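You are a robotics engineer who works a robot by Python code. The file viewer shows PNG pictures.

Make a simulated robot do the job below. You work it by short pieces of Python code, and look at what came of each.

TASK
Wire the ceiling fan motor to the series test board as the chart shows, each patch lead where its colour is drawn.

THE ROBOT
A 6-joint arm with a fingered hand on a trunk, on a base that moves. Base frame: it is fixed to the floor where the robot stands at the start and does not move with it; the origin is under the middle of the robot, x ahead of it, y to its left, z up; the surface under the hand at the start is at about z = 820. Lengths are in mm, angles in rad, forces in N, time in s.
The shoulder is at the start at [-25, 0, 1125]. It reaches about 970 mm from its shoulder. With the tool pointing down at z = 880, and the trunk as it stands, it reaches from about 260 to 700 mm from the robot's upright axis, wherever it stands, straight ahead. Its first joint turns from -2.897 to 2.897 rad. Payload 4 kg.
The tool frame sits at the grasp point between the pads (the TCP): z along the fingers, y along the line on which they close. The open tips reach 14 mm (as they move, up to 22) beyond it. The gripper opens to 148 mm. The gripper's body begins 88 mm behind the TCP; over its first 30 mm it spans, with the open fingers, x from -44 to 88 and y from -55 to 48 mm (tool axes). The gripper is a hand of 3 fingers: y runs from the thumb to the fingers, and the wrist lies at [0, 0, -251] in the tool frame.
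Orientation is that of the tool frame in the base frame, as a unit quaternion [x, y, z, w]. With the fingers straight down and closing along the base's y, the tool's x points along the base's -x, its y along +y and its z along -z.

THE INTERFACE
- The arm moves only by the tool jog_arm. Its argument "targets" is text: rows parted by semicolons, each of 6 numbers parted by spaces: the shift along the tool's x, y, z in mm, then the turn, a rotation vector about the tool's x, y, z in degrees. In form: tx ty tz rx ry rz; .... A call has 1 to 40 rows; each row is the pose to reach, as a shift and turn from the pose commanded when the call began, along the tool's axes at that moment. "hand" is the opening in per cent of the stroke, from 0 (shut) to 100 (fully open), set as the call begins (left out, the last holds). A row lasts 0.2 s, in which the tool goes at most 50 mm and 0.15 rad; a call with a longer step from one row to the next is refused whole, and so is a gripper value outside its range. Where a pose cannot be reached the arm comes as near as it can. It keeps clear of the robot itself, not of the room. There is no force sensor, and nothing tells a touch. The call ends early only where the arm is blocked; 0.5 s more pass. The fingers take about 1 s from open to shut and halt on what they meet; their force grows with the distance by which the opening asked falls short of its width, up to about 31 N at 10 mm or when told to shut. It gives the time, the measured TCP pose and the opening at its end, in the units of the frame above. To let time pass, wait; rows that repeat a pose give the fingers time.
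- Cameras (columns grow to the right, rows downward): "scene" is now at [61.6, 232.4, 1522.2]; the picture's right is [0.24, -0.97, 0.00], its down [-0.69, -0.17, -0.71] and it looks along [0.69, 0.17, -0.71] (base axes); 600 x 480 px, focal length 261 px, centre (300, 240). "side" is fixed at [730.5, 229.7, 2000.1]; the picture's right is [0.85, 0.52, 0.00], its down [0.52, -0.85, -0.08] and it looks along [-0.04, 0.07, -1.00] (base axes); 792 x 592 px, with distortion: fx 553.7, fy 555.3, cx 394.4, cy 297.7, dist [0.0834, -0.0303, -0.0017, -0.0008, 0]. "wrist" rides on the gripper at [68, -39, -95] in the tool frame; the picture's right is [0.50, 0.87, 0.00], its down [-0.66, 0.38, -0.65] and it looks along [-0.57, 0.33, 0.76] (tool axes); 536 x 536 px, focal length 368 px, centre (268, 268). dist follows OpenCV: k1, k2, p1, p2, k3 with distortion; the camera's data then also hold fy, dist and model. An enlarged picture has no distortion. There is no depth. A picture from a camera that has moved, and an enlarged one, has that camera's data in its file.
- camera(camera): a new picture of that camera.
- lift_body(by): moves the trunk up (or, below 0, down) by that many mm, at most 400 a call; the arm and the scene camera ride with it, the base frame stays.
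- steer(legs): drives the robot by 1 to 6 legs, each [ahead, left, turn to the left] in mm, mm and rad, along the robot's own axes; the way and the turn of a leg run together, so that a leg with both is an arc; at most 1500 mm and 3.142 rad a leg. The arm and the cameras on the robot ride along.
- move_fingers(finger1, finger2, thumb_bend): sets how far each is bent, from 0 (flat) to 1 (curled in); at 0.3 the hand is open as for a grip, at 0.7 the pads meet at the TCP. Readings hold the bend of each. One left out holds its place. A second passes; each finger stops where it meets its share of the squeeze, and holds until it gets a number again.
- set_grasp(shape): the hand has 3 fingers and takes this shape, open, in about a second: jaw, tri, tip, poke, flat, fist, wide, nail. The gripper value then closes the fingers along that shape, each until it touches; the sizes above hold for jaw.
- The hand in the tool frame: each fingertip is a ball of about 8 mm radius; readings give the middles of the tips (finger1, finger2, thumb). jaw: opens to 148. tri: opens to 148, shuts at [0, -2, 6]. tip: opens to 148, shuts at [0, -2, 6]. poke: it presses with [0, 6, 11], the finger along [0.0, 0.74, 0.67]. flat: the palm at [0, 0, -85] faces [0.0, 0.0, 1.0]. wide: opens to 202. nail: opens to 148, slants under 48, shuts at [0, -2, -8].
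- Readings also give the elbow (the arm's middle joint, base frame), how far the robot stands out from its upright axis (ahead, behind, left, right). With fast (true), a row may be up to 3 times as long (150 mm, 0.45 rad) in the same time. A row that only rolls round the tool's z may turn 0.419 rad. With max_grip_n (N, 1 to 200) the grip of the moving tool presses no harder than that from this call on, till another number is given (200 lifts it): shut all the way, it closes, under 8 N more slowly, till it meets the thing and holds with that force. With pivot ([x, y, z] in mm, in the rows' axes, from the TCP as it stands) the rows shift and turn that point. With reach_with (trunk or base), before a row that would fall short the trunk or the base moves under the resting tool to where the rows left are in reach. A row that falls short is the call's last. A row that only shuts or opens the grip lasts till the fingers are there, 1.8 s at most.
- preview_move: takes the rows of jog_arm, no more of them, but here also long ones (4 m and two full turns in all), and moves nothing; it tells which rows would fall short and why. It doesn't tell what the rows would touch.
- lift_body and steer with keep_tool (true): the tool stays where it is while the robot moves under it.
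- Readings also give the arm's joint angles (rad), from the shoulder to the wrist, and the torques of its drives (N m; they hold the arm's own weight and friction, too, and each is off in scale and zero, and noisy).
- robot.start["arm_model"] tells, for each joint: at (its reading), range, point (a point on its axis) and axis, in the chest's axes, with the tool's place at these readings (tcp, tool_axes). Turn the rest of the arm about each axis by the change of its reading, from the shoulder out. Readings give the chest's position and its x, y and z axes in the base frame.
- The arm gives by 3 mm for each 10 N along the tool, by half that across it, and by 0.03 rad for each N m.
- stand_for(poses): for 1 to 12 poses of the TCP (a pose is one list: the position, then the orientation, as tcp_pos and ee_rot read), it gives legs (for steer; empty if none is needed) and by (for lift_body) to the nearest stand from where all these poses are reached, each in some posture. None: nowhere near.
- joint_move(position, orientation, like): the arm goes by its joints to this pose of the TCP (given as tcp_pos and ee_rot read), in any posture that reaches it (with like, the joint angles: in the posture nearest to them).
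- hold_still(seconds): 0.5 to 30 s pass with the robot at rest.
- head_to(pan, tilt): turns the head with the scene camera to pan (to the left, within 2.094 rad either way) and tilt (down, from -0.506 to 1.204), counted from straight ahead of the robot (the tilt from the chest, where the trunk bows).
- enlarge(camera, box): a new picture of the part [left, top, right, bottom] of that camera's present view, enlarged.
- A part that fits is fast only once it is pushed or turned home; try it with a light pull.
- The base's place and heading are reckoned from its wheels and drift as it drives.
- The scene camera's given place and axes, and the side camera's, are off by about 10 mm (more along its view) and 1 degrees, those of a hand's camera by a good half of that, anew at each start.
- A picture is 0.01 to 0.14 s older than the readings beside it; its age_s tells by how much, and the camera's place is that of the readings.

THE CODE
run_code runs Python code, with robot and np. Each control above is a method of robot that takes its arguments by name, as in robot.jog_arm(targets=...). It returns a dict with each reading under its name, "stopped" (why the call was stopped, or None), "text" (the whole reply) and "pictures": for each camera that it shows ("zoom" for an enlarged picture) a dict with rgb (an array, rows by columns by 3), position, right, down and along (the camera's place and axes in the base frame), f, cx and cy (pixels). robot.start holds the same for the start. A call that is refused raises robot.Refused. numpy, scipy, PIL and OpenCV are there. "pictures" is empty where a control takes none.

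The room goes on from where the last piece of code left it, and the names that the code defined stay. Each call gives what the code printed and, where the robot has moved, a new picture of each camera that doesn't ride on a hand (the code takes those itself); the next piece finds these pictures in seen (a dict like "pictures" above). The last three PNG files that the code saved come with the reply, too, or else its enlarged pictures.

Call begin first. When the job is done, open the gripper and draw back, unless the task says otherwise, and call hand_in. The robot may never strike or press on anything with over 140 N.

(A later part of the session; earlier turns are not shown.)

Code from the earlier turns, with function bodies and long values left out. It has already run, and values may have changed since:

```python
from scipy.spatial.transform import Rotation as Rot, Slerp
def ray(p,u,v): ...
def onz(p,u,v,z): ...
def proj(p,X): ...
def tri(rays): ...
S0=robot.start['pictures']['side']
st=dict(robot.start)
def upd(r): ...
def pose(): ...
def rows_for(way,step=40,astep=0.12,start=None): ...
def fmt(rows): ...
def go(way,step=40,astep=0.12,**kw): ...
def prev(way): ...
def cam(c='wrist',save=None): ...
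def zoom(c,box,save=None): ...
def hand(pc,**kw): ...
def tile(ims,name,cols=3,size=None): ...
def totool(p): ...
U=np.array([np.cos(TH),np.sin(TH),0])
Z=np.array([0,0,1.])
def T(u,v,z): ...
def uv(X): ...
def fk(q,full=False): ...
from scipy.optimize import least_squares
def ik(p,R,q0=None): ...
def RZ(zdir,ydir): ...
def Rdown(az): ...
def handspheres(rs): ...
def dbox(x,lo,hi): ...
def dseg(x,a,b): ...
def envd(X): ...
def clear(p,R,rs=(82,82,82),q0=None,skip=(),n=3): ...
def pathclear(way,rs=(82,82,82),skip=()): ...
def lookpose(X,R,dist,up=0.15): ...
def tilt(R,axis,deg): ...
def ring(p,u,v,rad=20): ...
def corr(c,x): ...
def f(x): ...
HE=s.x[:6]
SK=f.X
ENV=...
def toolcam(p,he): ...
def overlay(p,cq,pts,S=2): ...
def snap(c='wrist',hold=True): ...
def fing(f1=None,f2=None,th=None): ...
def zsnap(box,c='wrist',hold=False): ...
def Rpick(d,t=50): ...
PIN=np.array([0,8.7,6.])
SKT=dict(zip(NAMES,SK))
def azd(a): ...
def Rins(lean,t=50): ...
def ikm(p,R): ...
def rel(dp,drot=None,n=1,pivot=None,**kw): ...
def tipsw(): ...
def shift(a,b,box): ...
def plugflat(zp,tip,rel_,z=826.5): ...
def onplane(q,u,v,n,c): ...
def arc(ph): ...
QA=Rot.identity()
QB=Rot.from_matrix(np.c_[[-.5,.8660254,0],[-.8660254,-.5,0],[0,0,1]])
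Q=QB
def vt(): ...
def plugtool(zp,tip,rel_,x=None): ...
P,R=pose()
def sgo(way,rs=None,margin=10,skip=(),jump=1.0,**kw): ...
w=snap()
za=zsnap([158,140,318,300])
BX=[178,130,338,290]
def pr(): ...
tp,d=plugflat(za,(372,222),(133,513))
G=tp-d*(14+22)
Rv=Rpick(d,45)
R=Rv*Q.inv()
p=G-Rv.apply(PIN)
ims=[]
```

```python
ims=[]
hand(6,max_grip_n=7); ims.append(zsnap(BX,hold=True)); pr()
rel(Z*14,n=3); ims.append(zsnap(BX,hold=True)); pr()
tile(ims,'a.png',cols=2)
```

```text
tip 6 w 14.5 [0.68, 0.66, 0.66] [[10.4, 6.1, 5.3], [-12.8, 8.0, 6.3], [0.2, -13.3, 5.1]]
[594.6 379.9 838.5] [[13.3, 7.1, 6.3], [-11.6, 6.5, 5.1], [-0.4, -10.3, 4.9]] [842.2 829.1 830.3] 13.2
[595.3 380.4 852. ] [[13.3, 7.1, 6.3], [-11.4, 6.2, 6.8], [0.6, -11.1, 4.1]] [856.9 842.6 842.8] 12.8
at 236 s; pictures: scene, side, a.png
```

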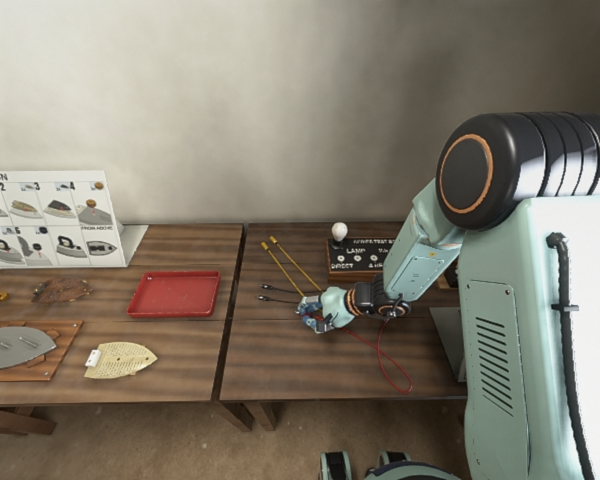

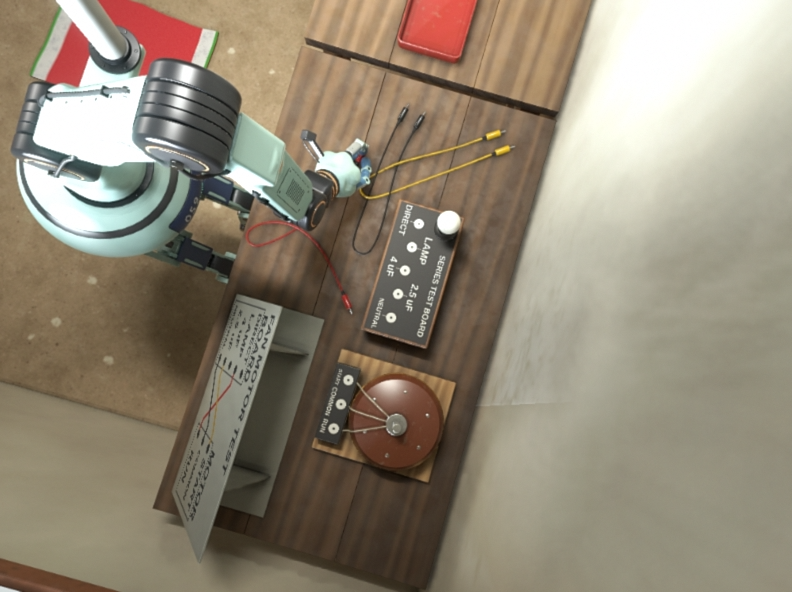

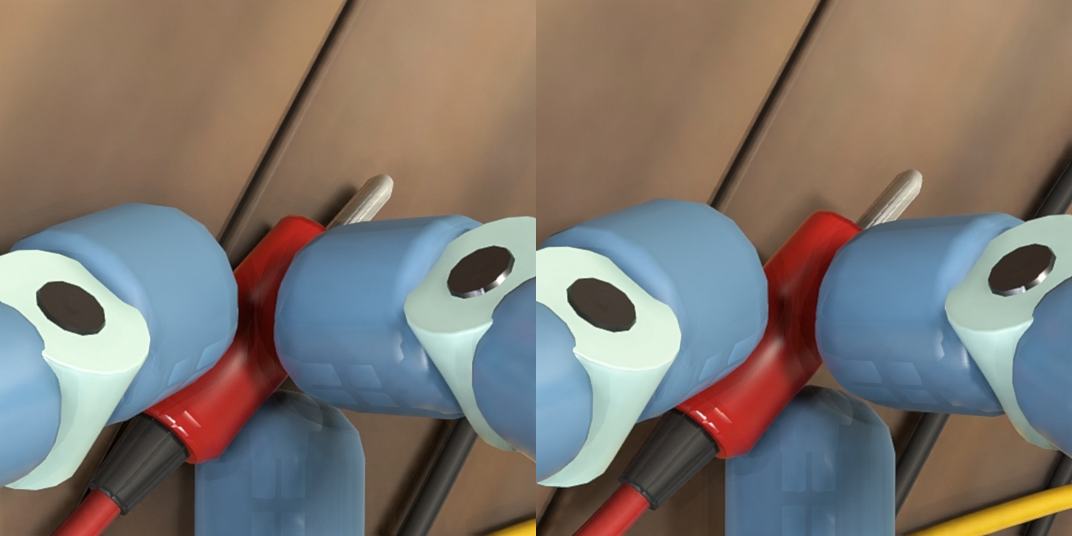

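```python
a,dd=plugtool(ims[1],(381,174),(103,500))
def Rplug(lean,dv):
    # virtual frame so that plug axis dv (virtual) points straight down, hand leaning toward azimuth lean
    ph=np.degrees(np.arctan2(-dv[1],dv[2])); Rv=Rins(lean,90-ph)
    w_=Rv.apply(dv); ax=np.cross(w_,-Z); return Rot.from_rotvec(ax)*Rv
_envd=envd
def envd(X):
    D=_envd(X); x=uv(X)
    D['bulb']=min(np.linalg.norm(x-[813,279,946])-25,dseg(x,[813,279,880],[813,279,930])-17)
    return D
ENV['board']=([705,36,0],[848,314,881])
for lean in [80,90,100,110,120,130,140,220,240,260]:
    Rv=Rplug(lean,dd); R=Rv*Q.inv(); p=SKT['LAMP']-Z*8-Rv.apply(a); q=ikm(p,R)
    if q is None: print(lean,None); continue
    q,res,o=clear(p,R,(12,15,13),q,n=5); print(lean,np.round(q,2).tolist(),o)
```

```text
tip [  1.  -15.8  35.2] len 55.1 lean 43.2 pinch from tip 36.3 axis below fingers 3.3 below top 17.9
80 [-0.35, 0.94, 0.0, 1.17, -0.69, 1.4, 0.3] [(-1.3, 'prox', 'bulb'), (-0.1, 'body', 'bulb'), (1.2, 'base', 'bulb'), (5.3, 'dj', 'board'), (7.8, 'tip', 'board')]
90 [-0.37, 0.86, 0.0, 1.34, -0.78, 1.27, 0.27] [(-1.8, 'prox', 'bulb'), (5.2, 'base', 'bulb'), (5.3, 'dj', 'board'), (5.6, 'kn', 'bulb'), (7.8, 'tip', 'board')]
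100 [-0.39, 0.79, 0.0, 1.49, -0.89, 1.14, 0.25] [(1.0, 'prox', 'bulb'), (3.0, 'kn', 'bulb'), (5.3, 'dj', 'board'), (7.8, 'tip', 'board'), (10.7, 'mid', 'board')]
110 [-0.39, 0.73, 0.0, 1.63, -1.02, 1.01, 0.24] [(2.7, 'kn', 'bulb'), (5.3, 'dj', 'board'), (6.4, 'prox', 'bulb'), (7.8, 'tip', 'board'), (10.7, 'mid', 'board')]
120 [-0.39, 0.67, 0.0, 1.76, -1.17, 0.89, 0.25] [(4.8, 'kn', 'bulb'), (5.3, 'dj', 'board'), (7.8, 'tip', 'board'), (10.7, 'mid', 'board'), (13.5, 'kn', 'board')]
130 [-0.37, 0.62, 0.0, 1.88, -1.36, 0.77, 0.29] [(5.3, 'dj', 'board'), (7.8, 'tip', 'board'), (8.9, 'kn', 'bulb'), (10.7, 'mid', 'board'), (13.5, 'kn', 'board')]
140 [-0.34, 0.58, 0.0, 1.99, -1.58, 0.67, 0.35] [(5.3, 'dj', 'board'), (7.8, 'tip', 'board'), (10.7, 'mid', 'board'), (13.5, 'kn', 'board'), (14.4, 'kn', 'bulb')]
220 [0.19, 0.55, 0.0, 2.04, 1.76, 0.59, 1.68] [(5.3, 'dj', 'board'), (7.8, 'tip', 'board'), (10.7, 'mid', 'board'), (13.5, 'kn', 'board'), (14.5, 'body', 'chart')]
240 [0.25, 0.64, 0.0, 1.84, 1.28, 0.8, 1.83] [(5.3, 'dj', 'board'), (7.8, 'tip', 'board'), (9.9, 'fore', 'chart'), (10.7, 'mid', 'board'), (13.5, 'kn', 'board')]
260 [0.26, 0.75, 0.0, 1.58, 0.96, 1.04, 1.87] [(5.3, 'dj', 'board'), (7.8, 'tip', 'board'), (10.7, 'mid', 'board'), (13.5, 'kn', 'board'), (20.5, 'tip', 'board')]
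at 236 s; pictures: none, as the robot has not moved
```

```python
P,R=pose()
Rv=Rplug(130,dd); RI=Rv*Q.inv(); pI=SKT['LAMP']-Rv.apply(a)
sgo([(P+Z*50,R),(T(640,310,950),Rpick(azd(105),0)*Q.inv())],margin=5,step=15,astep=0.05)
print(vt(),st['grip_width'])
sgo([(pI+Z*40-U*50,RI),(pI+Z*30-U*8,RI)],margin=5,step=15,astep=0.05)
w=snap(); za=zsnap([198,110,378,290]); pr(); tile([w,za],'a.png',cols=2)
```

```text
check ((64.5, 'tip', 'table'), np.float64(0.0), np.float64(0.51), [-0.27, 0.37, 0.0, 1.92, -0.05, 0.72, -0.48])
at [537.2 462.5 948.4] err [-1.6 -1.6 -1.6] ang 0.009 w 11.1 q [-0.267, 0.368, 0.0, 1.934, -0.045, 0.707, -0.489]
[[7.7, 5.1, 4.1], [-8.6, 4.7, 5.4], [-0.3, -10.2, 4.1]] 11.1
check ((30.6, 'kn', 'bulb'), np.float64(0.0), np.float64(0.33), [-0.38, 0.53, 0.0, 1.91, -1.29, 0.79, 0.21])
at [657.4 415.4 947.7] err [0.6 0.6 0.3] ang 0.005 w 9.5 q [-0.384, 0.532, 0.0, 1.911, -1.293, 0.799, 0.211]
[742.  232.6 948. ] [[10.8, 6.1, 6.5], [-11.2, 5.6, 5.6], [-0.1, -13.2, 6.1]] [934.5 947.5 947.8] 9.5
at 246 s; pictures: scene, side, a.png
```

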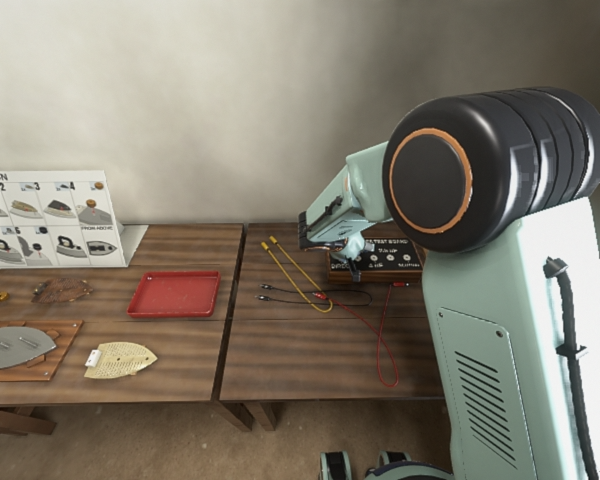

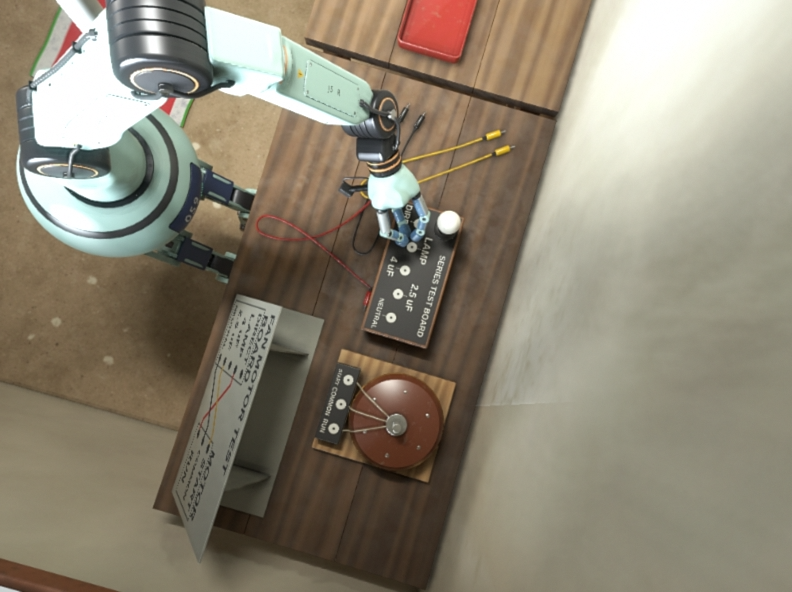

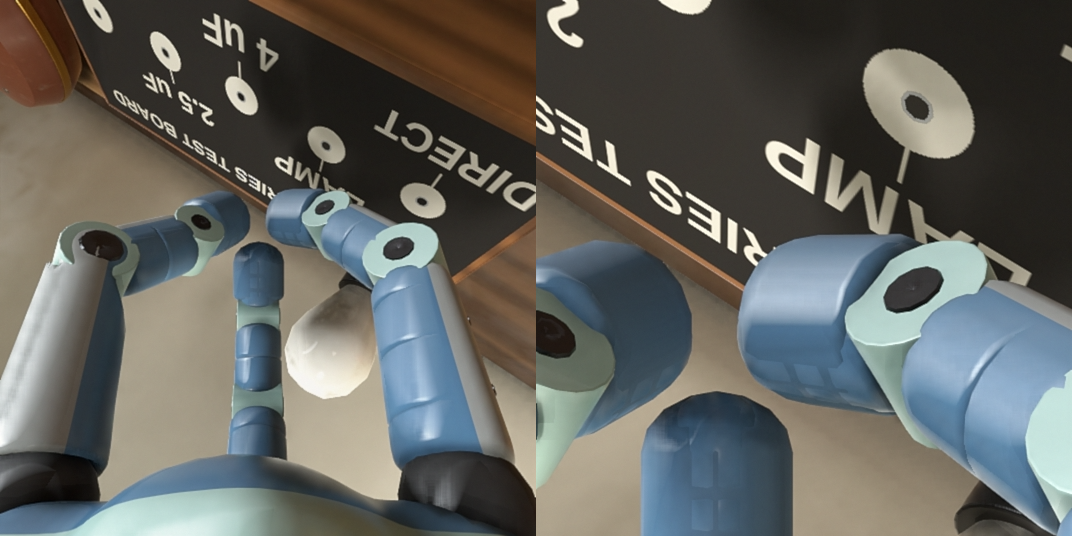

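```python
P,R=pose()
sgo([(P-U*60+Z*40,R),(T(600,330,1020),Rdown(-30))],margin=15,step=25,astep=0.07)
hand(100)
sgo([(T(570,290,1000),Rdown(-30))],margin=15)
w=snap(); 
sgo([(T(480,520,1080),Rdown(-30))],margin=15)
za=zsnap([230,90,470,330],'side',hold=True); tile([w,za],'a.png',cols=2)
```

```text
check ((89.2, 'tip', 'board'), np.float64(0.0), np.float64(0.28), [-0.35, 0.19, 0.0, 1.97, -0.06, 0.85, -0.14])
at [ 495.2  472.5 1019.4] err [ 0.2 -0.7 -0.6] ang 0.005 w 9.5 q [-0.349, 0.188, 0.0, 1.972, -0.059, 0.862, -0.145]
tip 100 w 147.5 [0.29, 0.3, 0.3] [[71.5, 40.7, 6.0], [-70.5, 41.0, 5.4], [-0.3, -82.4, 6.2]]
check ((122.0, 'tip', 'board'), np.float64(0.0), np.float64(0.16), [-0.28, 0.13, 0.0, 2.13, -0.05, 0.75, -0.21])
at [ 475.7  427.7 1002.1] err [-0.6  0.9  2.1] ang 0.011 w 147.7 q [-0.272, 0.122, 0.0, 2.136, -0.042, 0.747, -0.222]
check ((142.8, 'tip', 'board'), np.float64(0.0), np.float64(0.12), [-0.9, 0.16, 0.0, 1.87, -0.12, 1.03, 0.43])
at [ 331.1  624.3 1079.6] err [ 0.9 -1.6 -0.4] ang 0.01 w 147.7 q [-0.904, 0.161, 0.0, 1.88, -0.129, 1.026, 0.443]
at 255 s; pictures: scene, side, a.png
```

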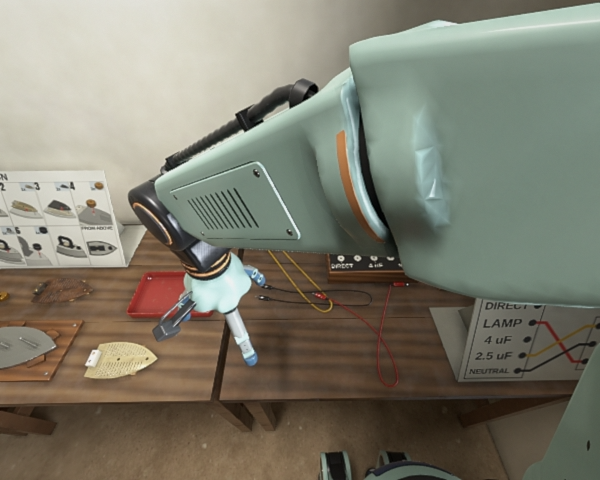

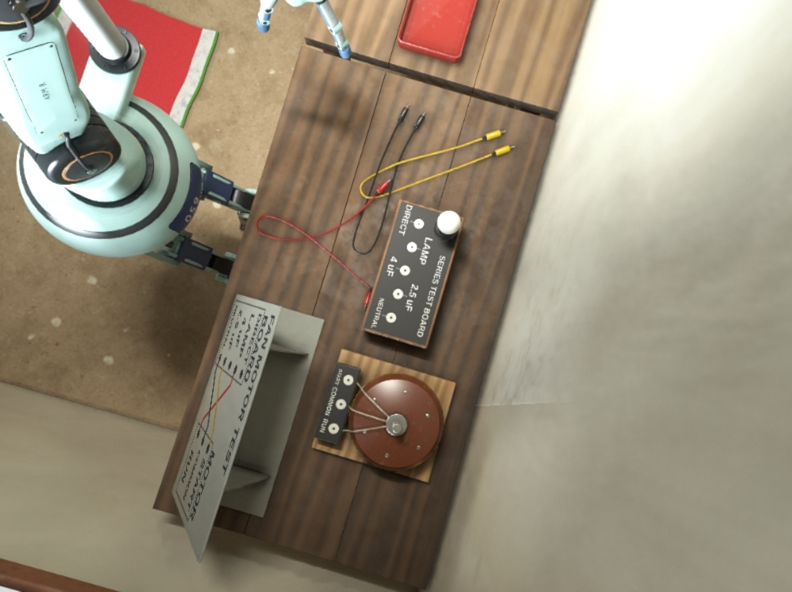

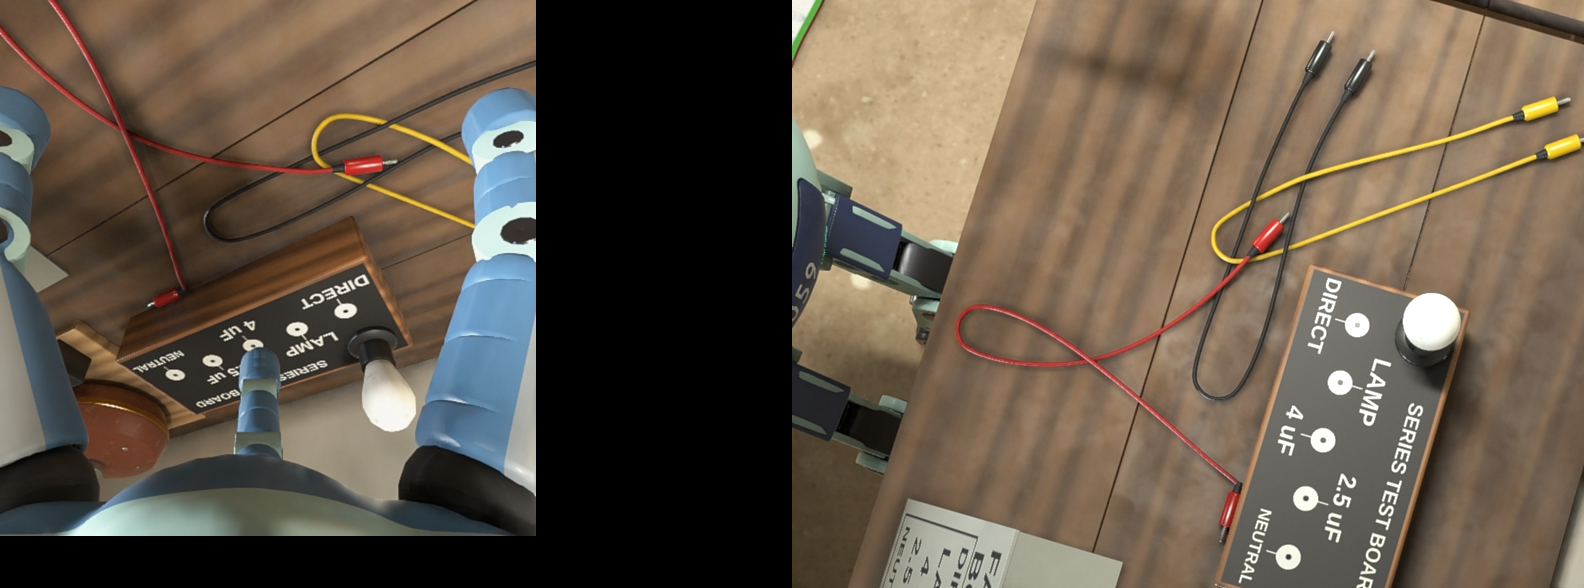

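```python
z1=zsnap([340,265,390,325],'side'); z2_=zsnap([355,160,410,220],'side'); tile([z1,z2_],'a.png',cols=2)
```

```text
at 255 s; pictures: a.png
```

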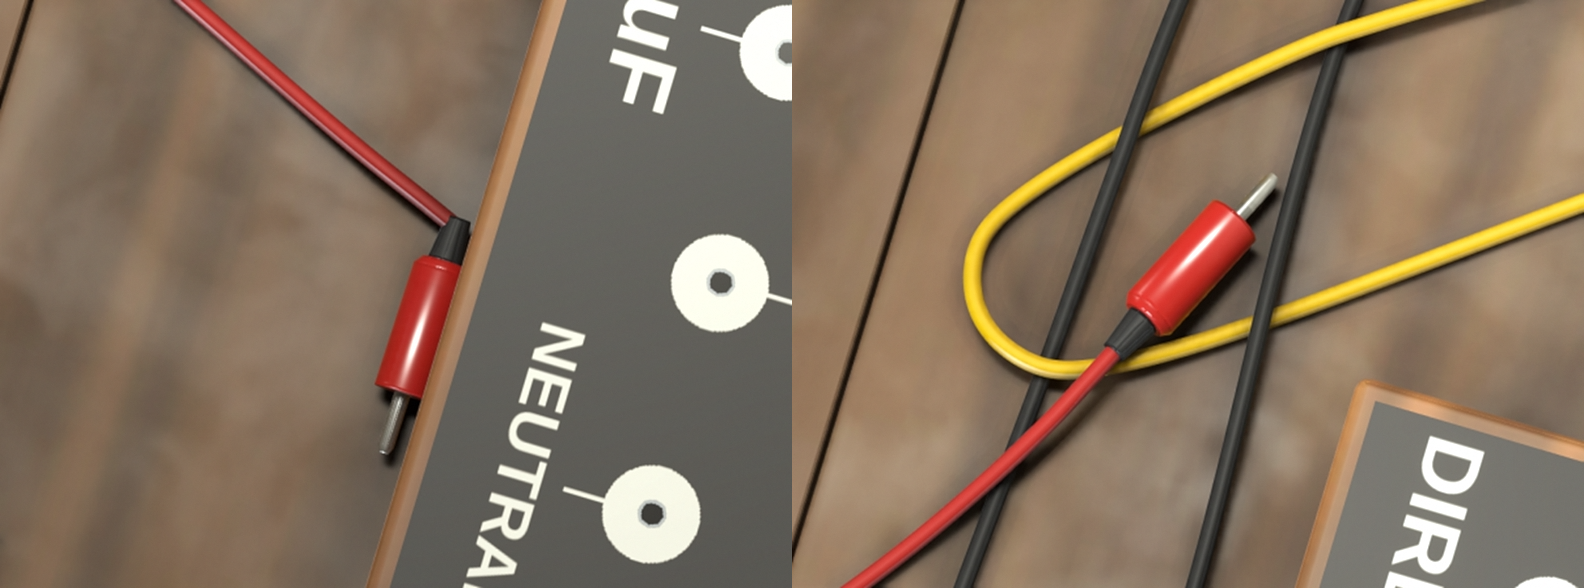

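```python
zs=zsnap([300,190,480,450],'side'); obs=[]
for j,X in enumerate(SK):
    g=proj(S0,X); 
for j,(u,v) in enumerate([(419,223),(412,247),(405,270),(398,294),(391,317),(348,380),(341,404),(334,428)]):
    o,d=ray(S0,u,v); px=proj(zs,o+d*1000); obs.append((zs,SK[j],ring(zs,*px,16)[:2]))
obs+= [(S0,T(813.4,279.4,945.1),np.array([448.5,222.5])),(S0,T(552.1,431,826.5),np.array([346.5,133.5])),(S0,T(590.9,421.4,826.5),np.array([362.5,143]))]
MS=np.c_[S0['right'],S0['down'],S0['along']]
def scorr(c,x):
    q=dict(c); q['position']=c['position']+x[:3]; Rr=Rot.from_rotvec(x[3:6])
    for k in('right','down','along'): q[k]=Rr.apply(c[k])
    return q
s=least_squares(lambda x:np.r_[np.concatenate([(proj(scorr(c,x),X)-px)/0.7 for c,X,px in obs]),x[:3]/12,x[3:]/0.02],np.zeros(6),x_scale='jac'); SE=s.x
print(SE[:3],np.degrees(SE[3:]),s.fun[:-6].round(1))
def sxy(zp,u,v,z=822): return uv(onz(scorr(zp,SE),u,v,z))
for px in [(447,485),(420,463),(390,437),(360,412),(298,358),(432,543),(420,400)]: print(px,sxy(za,*px))
```

```text
[ 10.1 -14.7   2. ] [ 0.7 -0.3  0.1] [-0.6  0.7 -0.4  0.3 -0.3  0.4 -0.2  0.  -0.1 -0.   0.2 -0.2  0.3 -0.2  0.2  0.3  0.4 -1.   0.8 -0.9  0.6 -1. ]
(447, 485) [699.7 123.1 822. ]
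(420, 463) [671.8 134.6 822. ]
(390, 437) [640.4 148.8 822. ]
(360, 412) [609.1 162.1 822. ]
(298, 358) [543.6 191.8 822. ]
(432, 543) [702.   71.4 822. ]
(420, 400) [655.7 187.2 822. ]
at 255 s; pictures: 399_zoom.png
```

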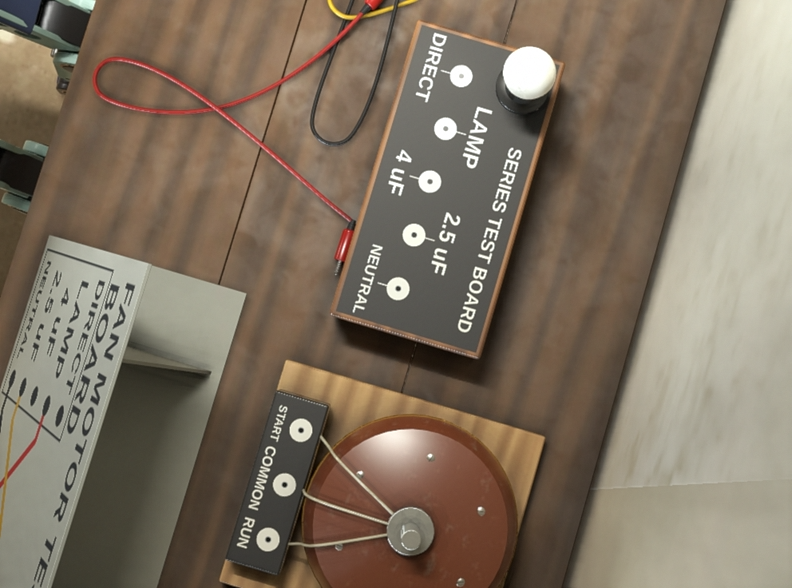

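```python
Q=QA
def Rx(az): x=azd(az); return RZ(-Z,np.cross(-Z,x))
hand(16,max_grip_n=20)
sgo([(T(600,300,1020),Rdown(-110)),(T(650,143,950),Rx(-23.5)),(T(655,142,858),Rx(-23.5))],margin=4,step=25)
w=snap(); za=zsnap([168,110,348,290]); tile([w,za],'a.png',cols=2)
```

```text
tip 16 w 24.2 [0.66, 0.66, 0.63] [[14.7, 8.8, 5.4], [-14.9, 8.0, 4.8], [-0.2, -19.1, 5.3]]
check ((15.5, 'kn', 'board'), np.float64(0.0), np.float64(0.14), [0.09, 0.56, 0.0, 1.94, 0.03, 0.52, 1.86])
at [594.9 307.6 857.7] err [-1.6  2.  -0.3] ang 0.013 w 24.7 q [0.091, 0.56, 0.0, 1.932, 0.021, 0.525, 1.861]
at 264 s; pictures: scene, side, a.png
```

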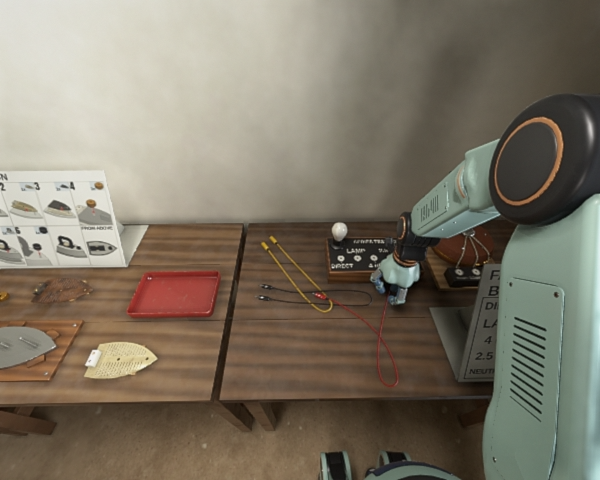

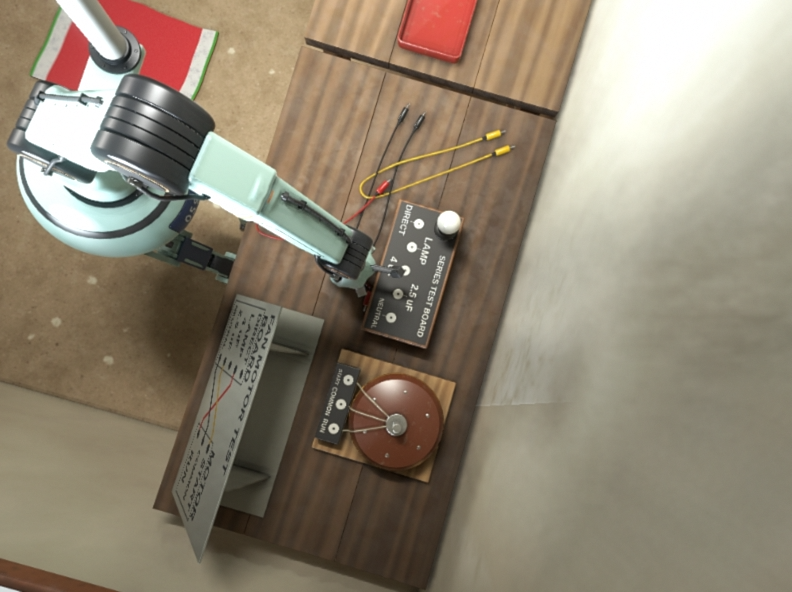

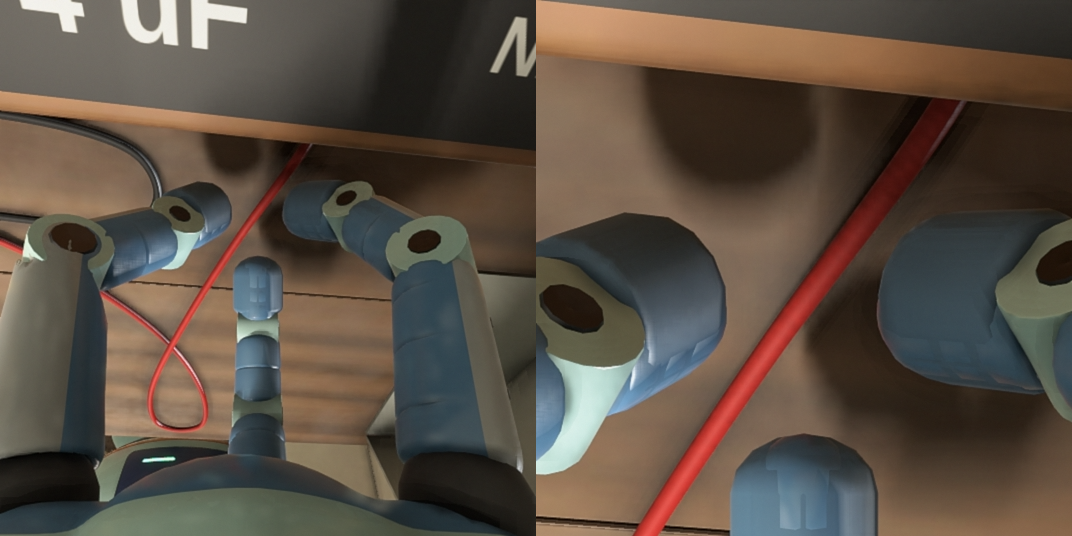

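```python
P,R=pose(); q=corr(za,HE)
pts=np.array([R.inv().apply(onz(q,*px,822)-P) for px in [(414,100),(270,305),(115,535)]]); print(pts)
y0=np.polyval(np.polyfit(pts[:,0],pts[:,1],2),0); print(y0)
BX=[178,130,338,290]; ims=[]
rel(R.apply([0,y0+1.5,0])-Z*(P[2]-838),n=4); ims.append(zsnap(BX,hold=True)); pr()
rel(-Z*5,n=2); ims.append(zsnap(BX,hold=True)); pr()
hand(0,max_grip_n=20); ims.append(zsnap(BX,hold=True)); pr()
rel(Z*15,n=3); ims.append(zsnap(BX,hold=True)); pr()
tile(ims,'a.png',cols=2)
```

```text
[[ 32.    2.9  34. ]
 [ -5.1   2.1  34.2]
 [-61.6   2.   34.7]]
2.210617536204647
[652.  139.9 840.3] [[18.1, 9.9, 6.1], [-17.1, 9.7, 4.9], [0.5, -19.5, 6.5]] [834.1 835.6 833.7] 24.7
[653.9 140.3 835.2] [[18.1, 9.9, 6.1], [-17.1, 9.7, 4.9], [0.5, -19.5, 6.5]] [829.  830.5 828.6] 24.8
tip 0 w 0.3 [0.68, 0.69, 0.7] [[8.3, 4.6, 7.9], [-7.0, 5.5, 7.1], [-0.2, -6.1, 8.1]]
[653.6 139.3 836.5] [[5.3, 3.6, 7.5], [-4.8, 3.0, 7.1], [0.2, -3.2, 6.9]] [829.  829.4 829.6] 0.3
[653.1 140.2 848.8] [[3.7, 2.6, 6.6], [-3.8, 3.4, 6.1], [0.1, -3.7, 5.9]] [842.2 842.7 842.9] 0.3
at 271 s; pictures: scene, side, a.png
```

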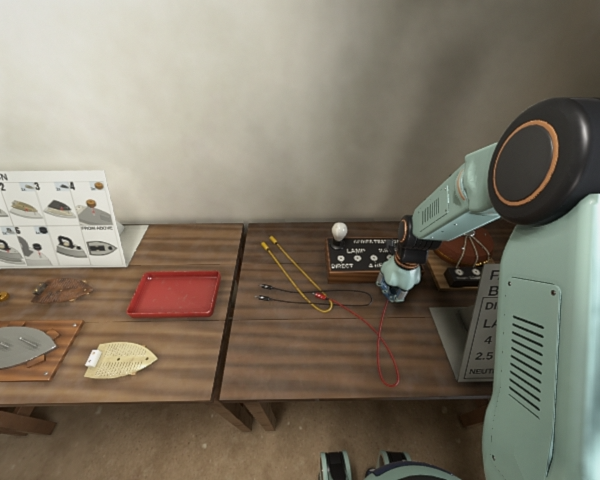

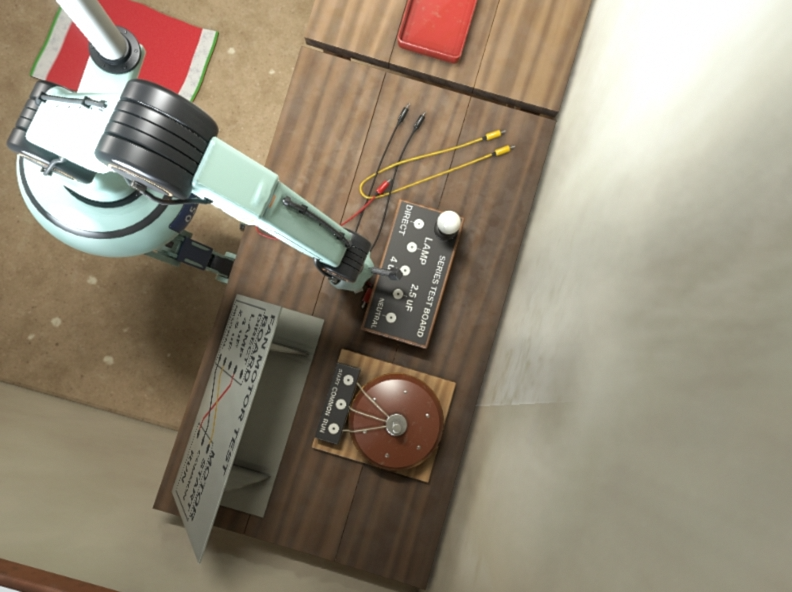

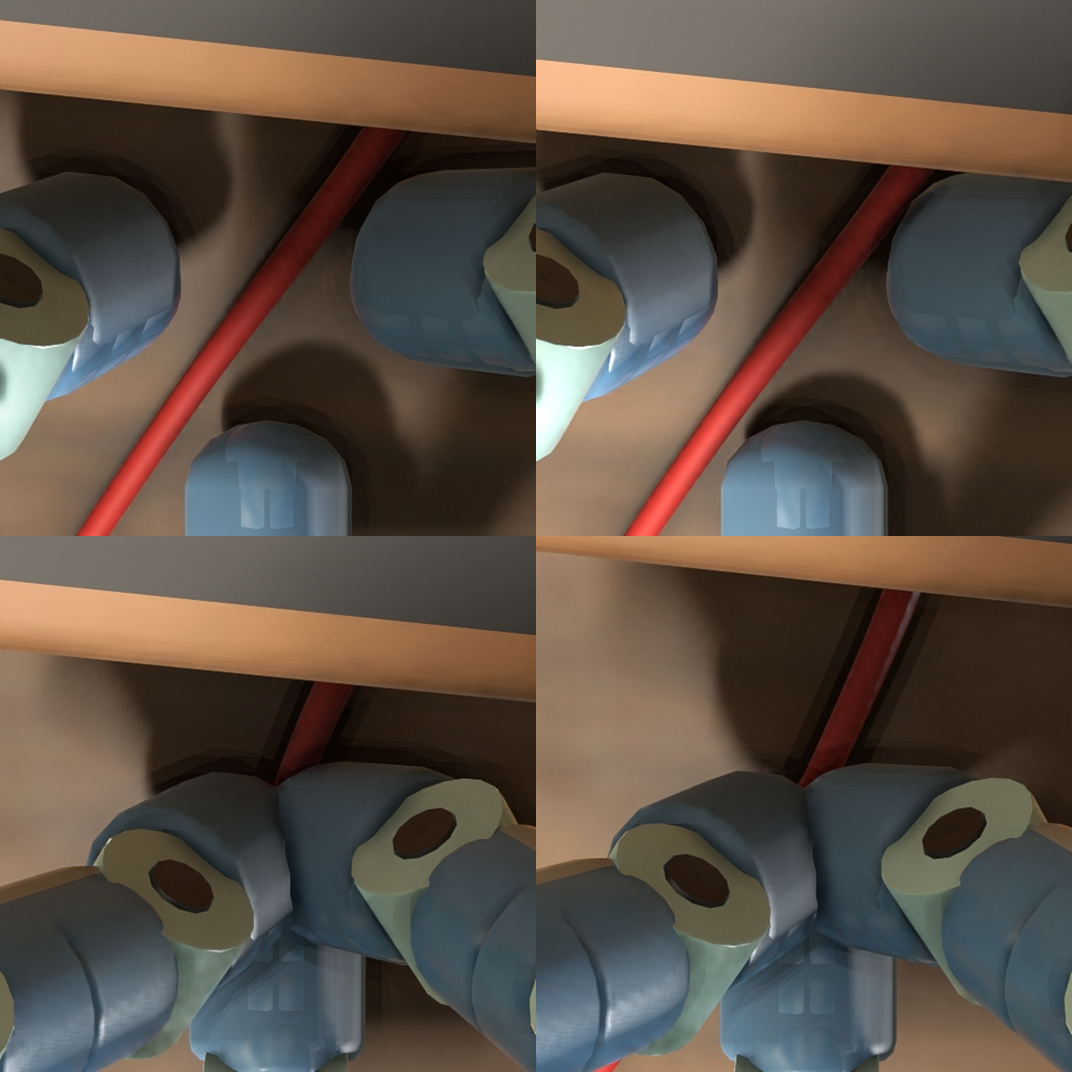

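```python
w0=snap()
rel(Z*25-U*8,n=4); w=snap(); pr(); zs=zsnap([330,240,450,340],'scene')
tile([w0,w,zs],'a.png',cols=3)
```

```text
[644.7 140.7 874.7] [[3.7, 2.6, 6.6], [-3.8, 3.4, 6.1], [0.1, -3.7, 5.9]] [868.1 868.6 868.8] 0.3
at 277 s; pictures: scene, side, a.png
```

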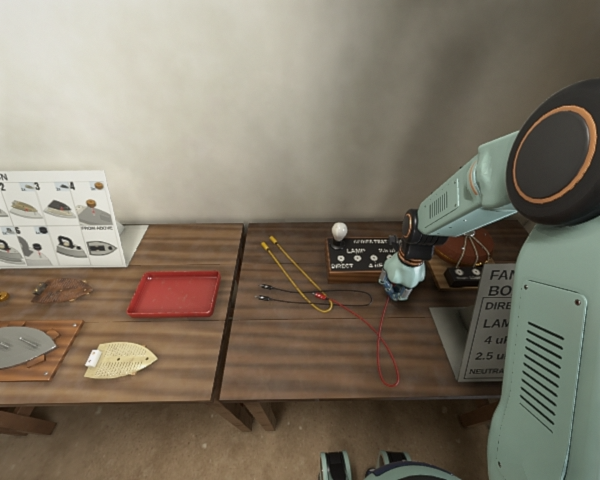

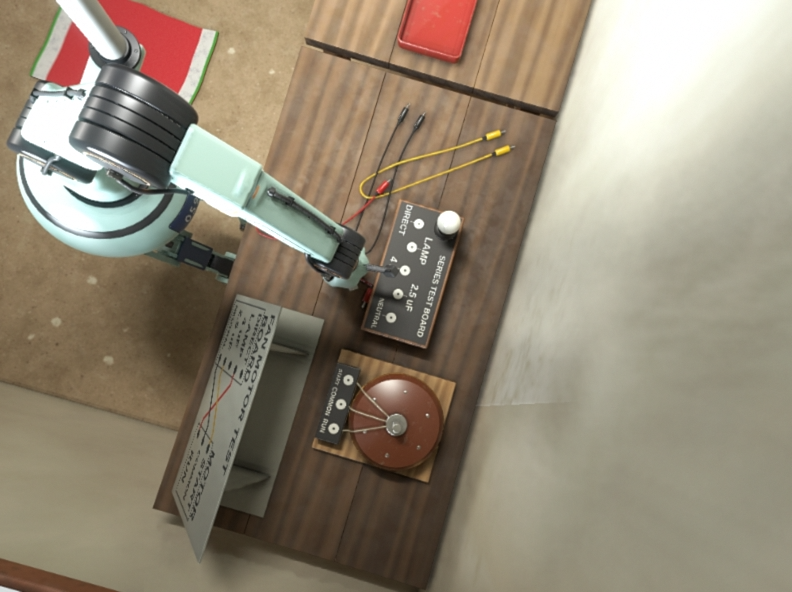

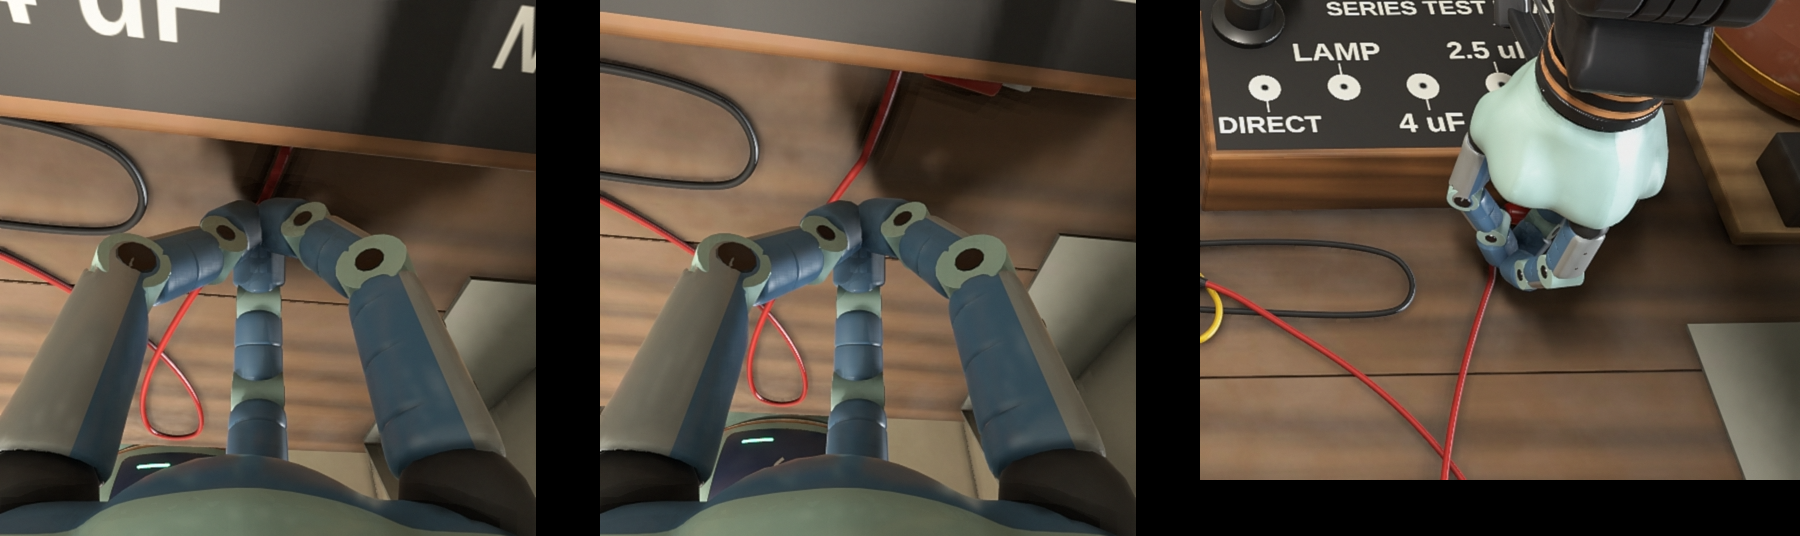

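```python
upd(robot.set_grasp(shape='nail')) if False else None
rel(Z*50-U*15,n=3)
upd(robot.set_grasp(shape='nail')); hand(16)
R=Rx(-23.5); sgo([(T(640,148,900),R),(T(640,148,845),R)],margin=-5,step=20)
w=snap(); za=zsnap([168,110,348,290]); zs=zsnap([360,255,430,325],'scene'); pr(); tile([w,za,zs],'a.png',cols=3)
```

```text
nail 16 w 24.8 [0.7, 0.7, 0.56] [[16.9, 10.7, -8.9], [-16.2, 9.8, -9.6], [0.2, -21.3, -7.5]]
check ((11.0, 'tip', 'table'), np.float64(0.0), np.float64(0.12), [0.08, 0.56, 0.0, 1.99, 0.03, 0.46, 1.87])
at [579.8 305.9 845.2] err [-0.6 -1.7  0.2] ang 0.002 w 24.3 q [0.091, 0.56, 0.0, 1.993, 0.024, 0.457, 1.864]
[638.9 146.4 845.4] [[18.0, 9.3, -7.8], [-16.1, 9.8, -7.8], [0.0, -20.9, -7.4]] [853.2 853.2 852.8] 24.3
at 286 s; pictures: scene, side, a.png
```

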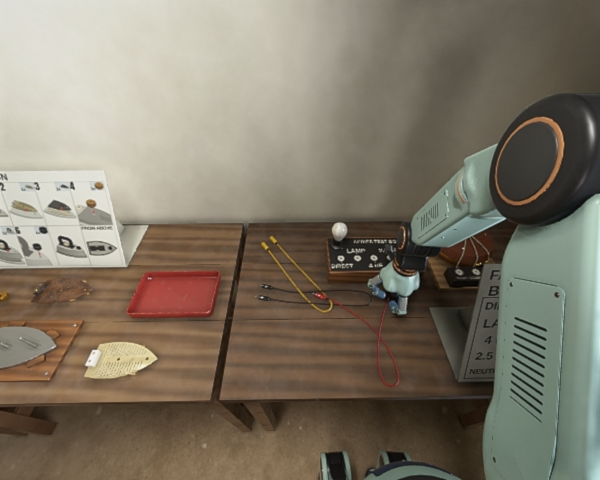

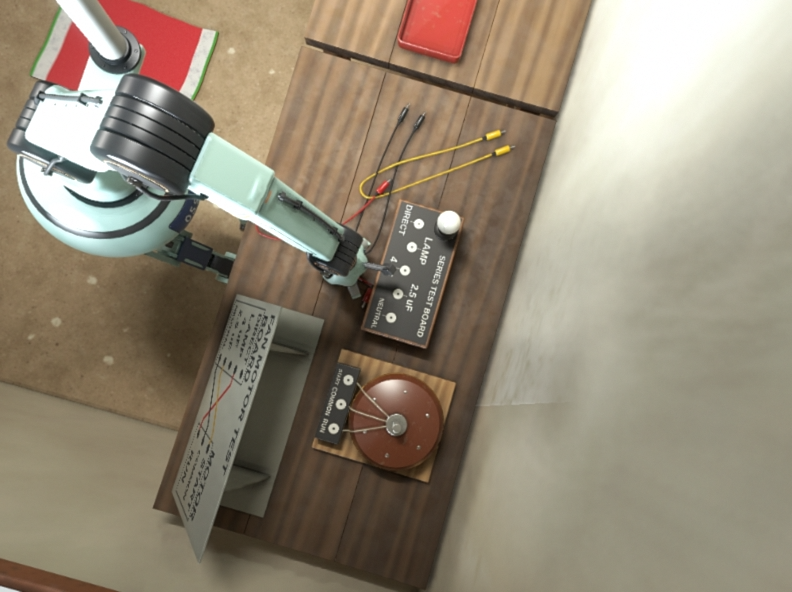

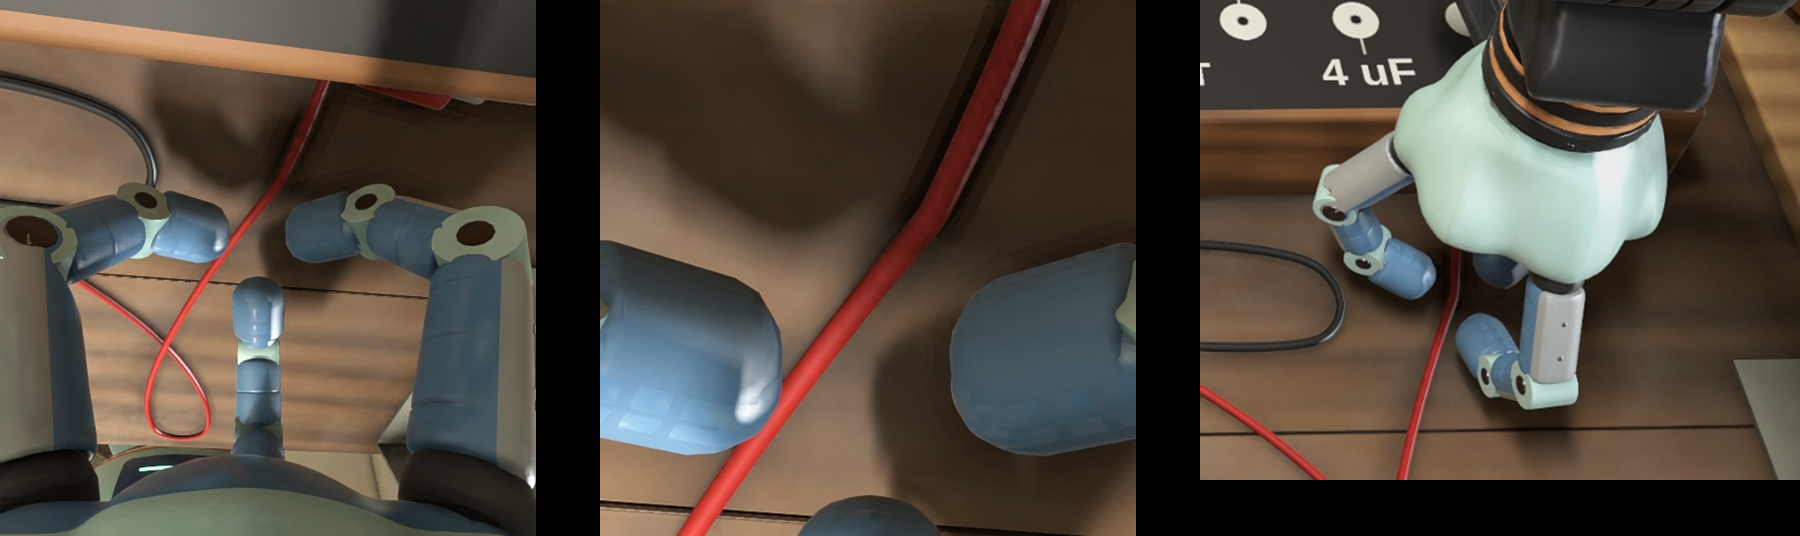

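```python
R=Rx(-23.5); go([(T(597,167,840),R)],step=20)
za=zsnap([168,130,348,310],hold=True); pr()
def redline(zp,col='r',z=822):
    im=zp['rgb'].astype(int); m=(im[...,0]>1.9*im[...,1])&(im[...,0]>1.9*im[...,2])&(im[...,0]>70)
    vv,uu=np.nonzero(m); q=corr(zp,HE); idx=np.random.choice(len(vv),min(400,len(vv)),replace=False)
    return np.array([zp['R'].inv().apply(onz(q,uu[i],vv[i],z)-zp['P']) for i in idx])
pts=redline(za); pts=pts[(abs(pts[:,0])<25)&(abs(pts[:,1])<15)]; c=np.polyfit(pts[:,0],pts[:,1],1); print(len(pts),np.round(c,3).tolist())
P,R=pose(); ims=[za]
rel(R.apply([0,c[1]+1.5,0])-Z*(P[2]-827),n=3); pr()
for i in range(3):
    rel(-Z*2.5); upd(robot.hold_still(seconds=0.5)); pr()
ims.append(zsnap([168,130,348,310]))
tile(ims,'a.png',cols=2)
```

```text
at [534.3 314.  840.8] err [ 0.3 -0.9  0.8] ang 0.003 w 24.3 q [0.051, 0.508, 0.0, 2.147, 0.014, 0.353, 1.913]
[597.2 165.9 840.8] [[18.0, 9.3, -7.8], [-16.1, 9.8, -7.8], [0.0, -20.9, -7.4]] [848.6 848.6 848.2] 24.3
183 [0.018, -1.079]
[595.6 166.1 826.1] [[18.0, 9.3, -7.8], [-16.1, 9.8, -7.8], [0.0, -20.9, -7.4]] [833.9 833.9 833.5] 24.3
[595.2 167.8 823.7] [[18.0, 9.3, -7.8], [-16.1, 9.8, -7.8], [0.0, -20.9, -7.4]] [831.5 831.5 831.1] 24.3
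[596.5 167.1 821.3] [[18.0, 9.3, -7.8], [-16.1, 9.8, -7.8], [0.0, -20.9, -7.4]] [829.1 829.1 828.7] 24.3
[597.3 166.7 818.9] [[18.0, 9.3, -7.8], [-16.1, 9.8, -7.8], [0.0, -20.9, -7.4]] [826.7 826.7 826.3] 24.7
at 292 s; pictures: scene, side, a.png
```

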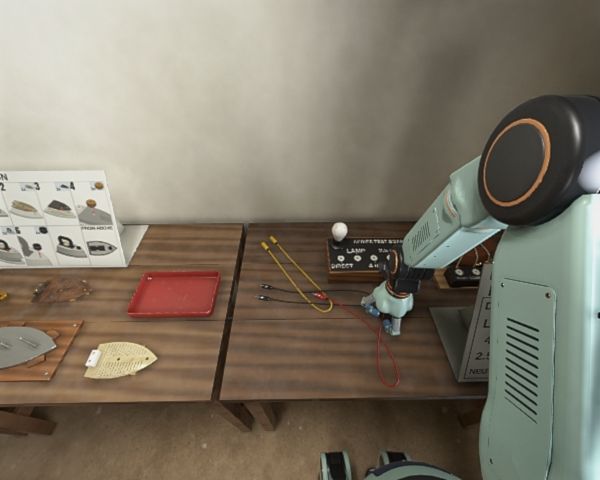

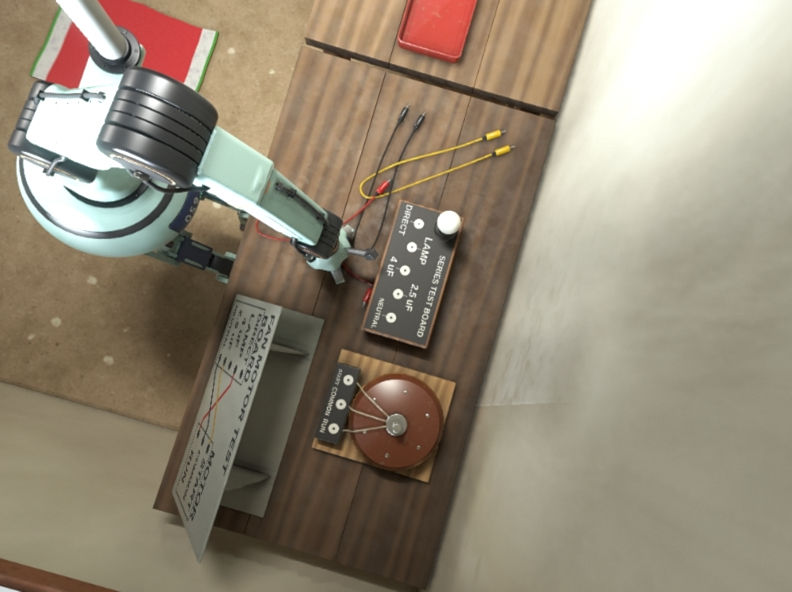

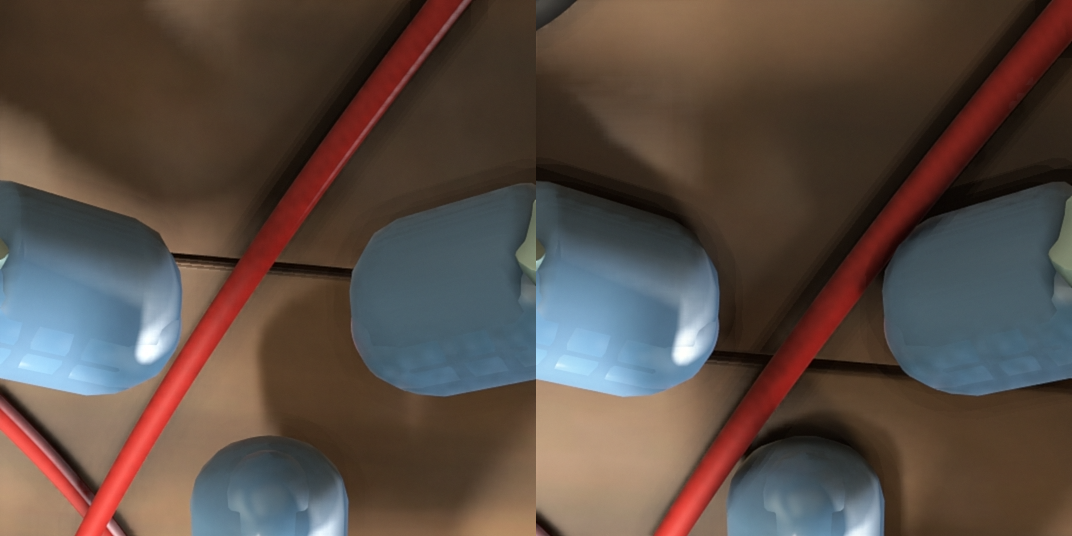

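```python
w0=snap()
for i in range(3):
    rel(-Z*1.5); w=snap(); pr(); s1=shift(w0,w,(345,186,390,218)); s2=shift(w0,w,(243,320,275,375)); s3=shift(w0,w,(125,185,165,218)); print(np.round([s1,s2,s3],1).tolist(),st['joint torques'])
    if max(np.abs([s1,s2,s3]).ravel())>1.5: break
za=zsnap([168,130,348,310]); tile([za],'a.png',cols=1)
```

```text
[597.2 166.6 818.8] [[18.0, 9.3, -7.8], [-16.1, 9.8, -7.8], [0.0, -20.9, -7.4]] [826.6 826.6 826.2] 24.0
[[1.4, 0.6], [0.4, 0.2], [0.3, 0.3]] [0.3, -15.68, -0.22, -3.02, -0.07, -0.39, -0.09]
[597.4 166.6 818.6] [[16.7, 10.0, -8.2], [-17.2, 9.8, -8.9], [0.0, -20.9, -7.4]] [826.8 827.5 826. ] 24.4
[[1.4, 1.1], [0.4, 0.9], [0.5, 0.4]] [0.47, -14.99, 0.15, -3.13, 0.0, -0.73, -0.1]
[597.4 166.4 818.7] [[16.9, 8.2, -7.3], [-16.6, 10.0, -8.2], [0.4, -19.6, -8.0]] [826.  826.9 826.7] 24.0
[[-0.8, -0.1], [0.0, 0.3], [-0.2, 0.1]] [-0.53, -13.22, 0.12, -2.36, -0.13, -0.49, -0.14]
at 296 s; pictures: scene, side, a.png
```

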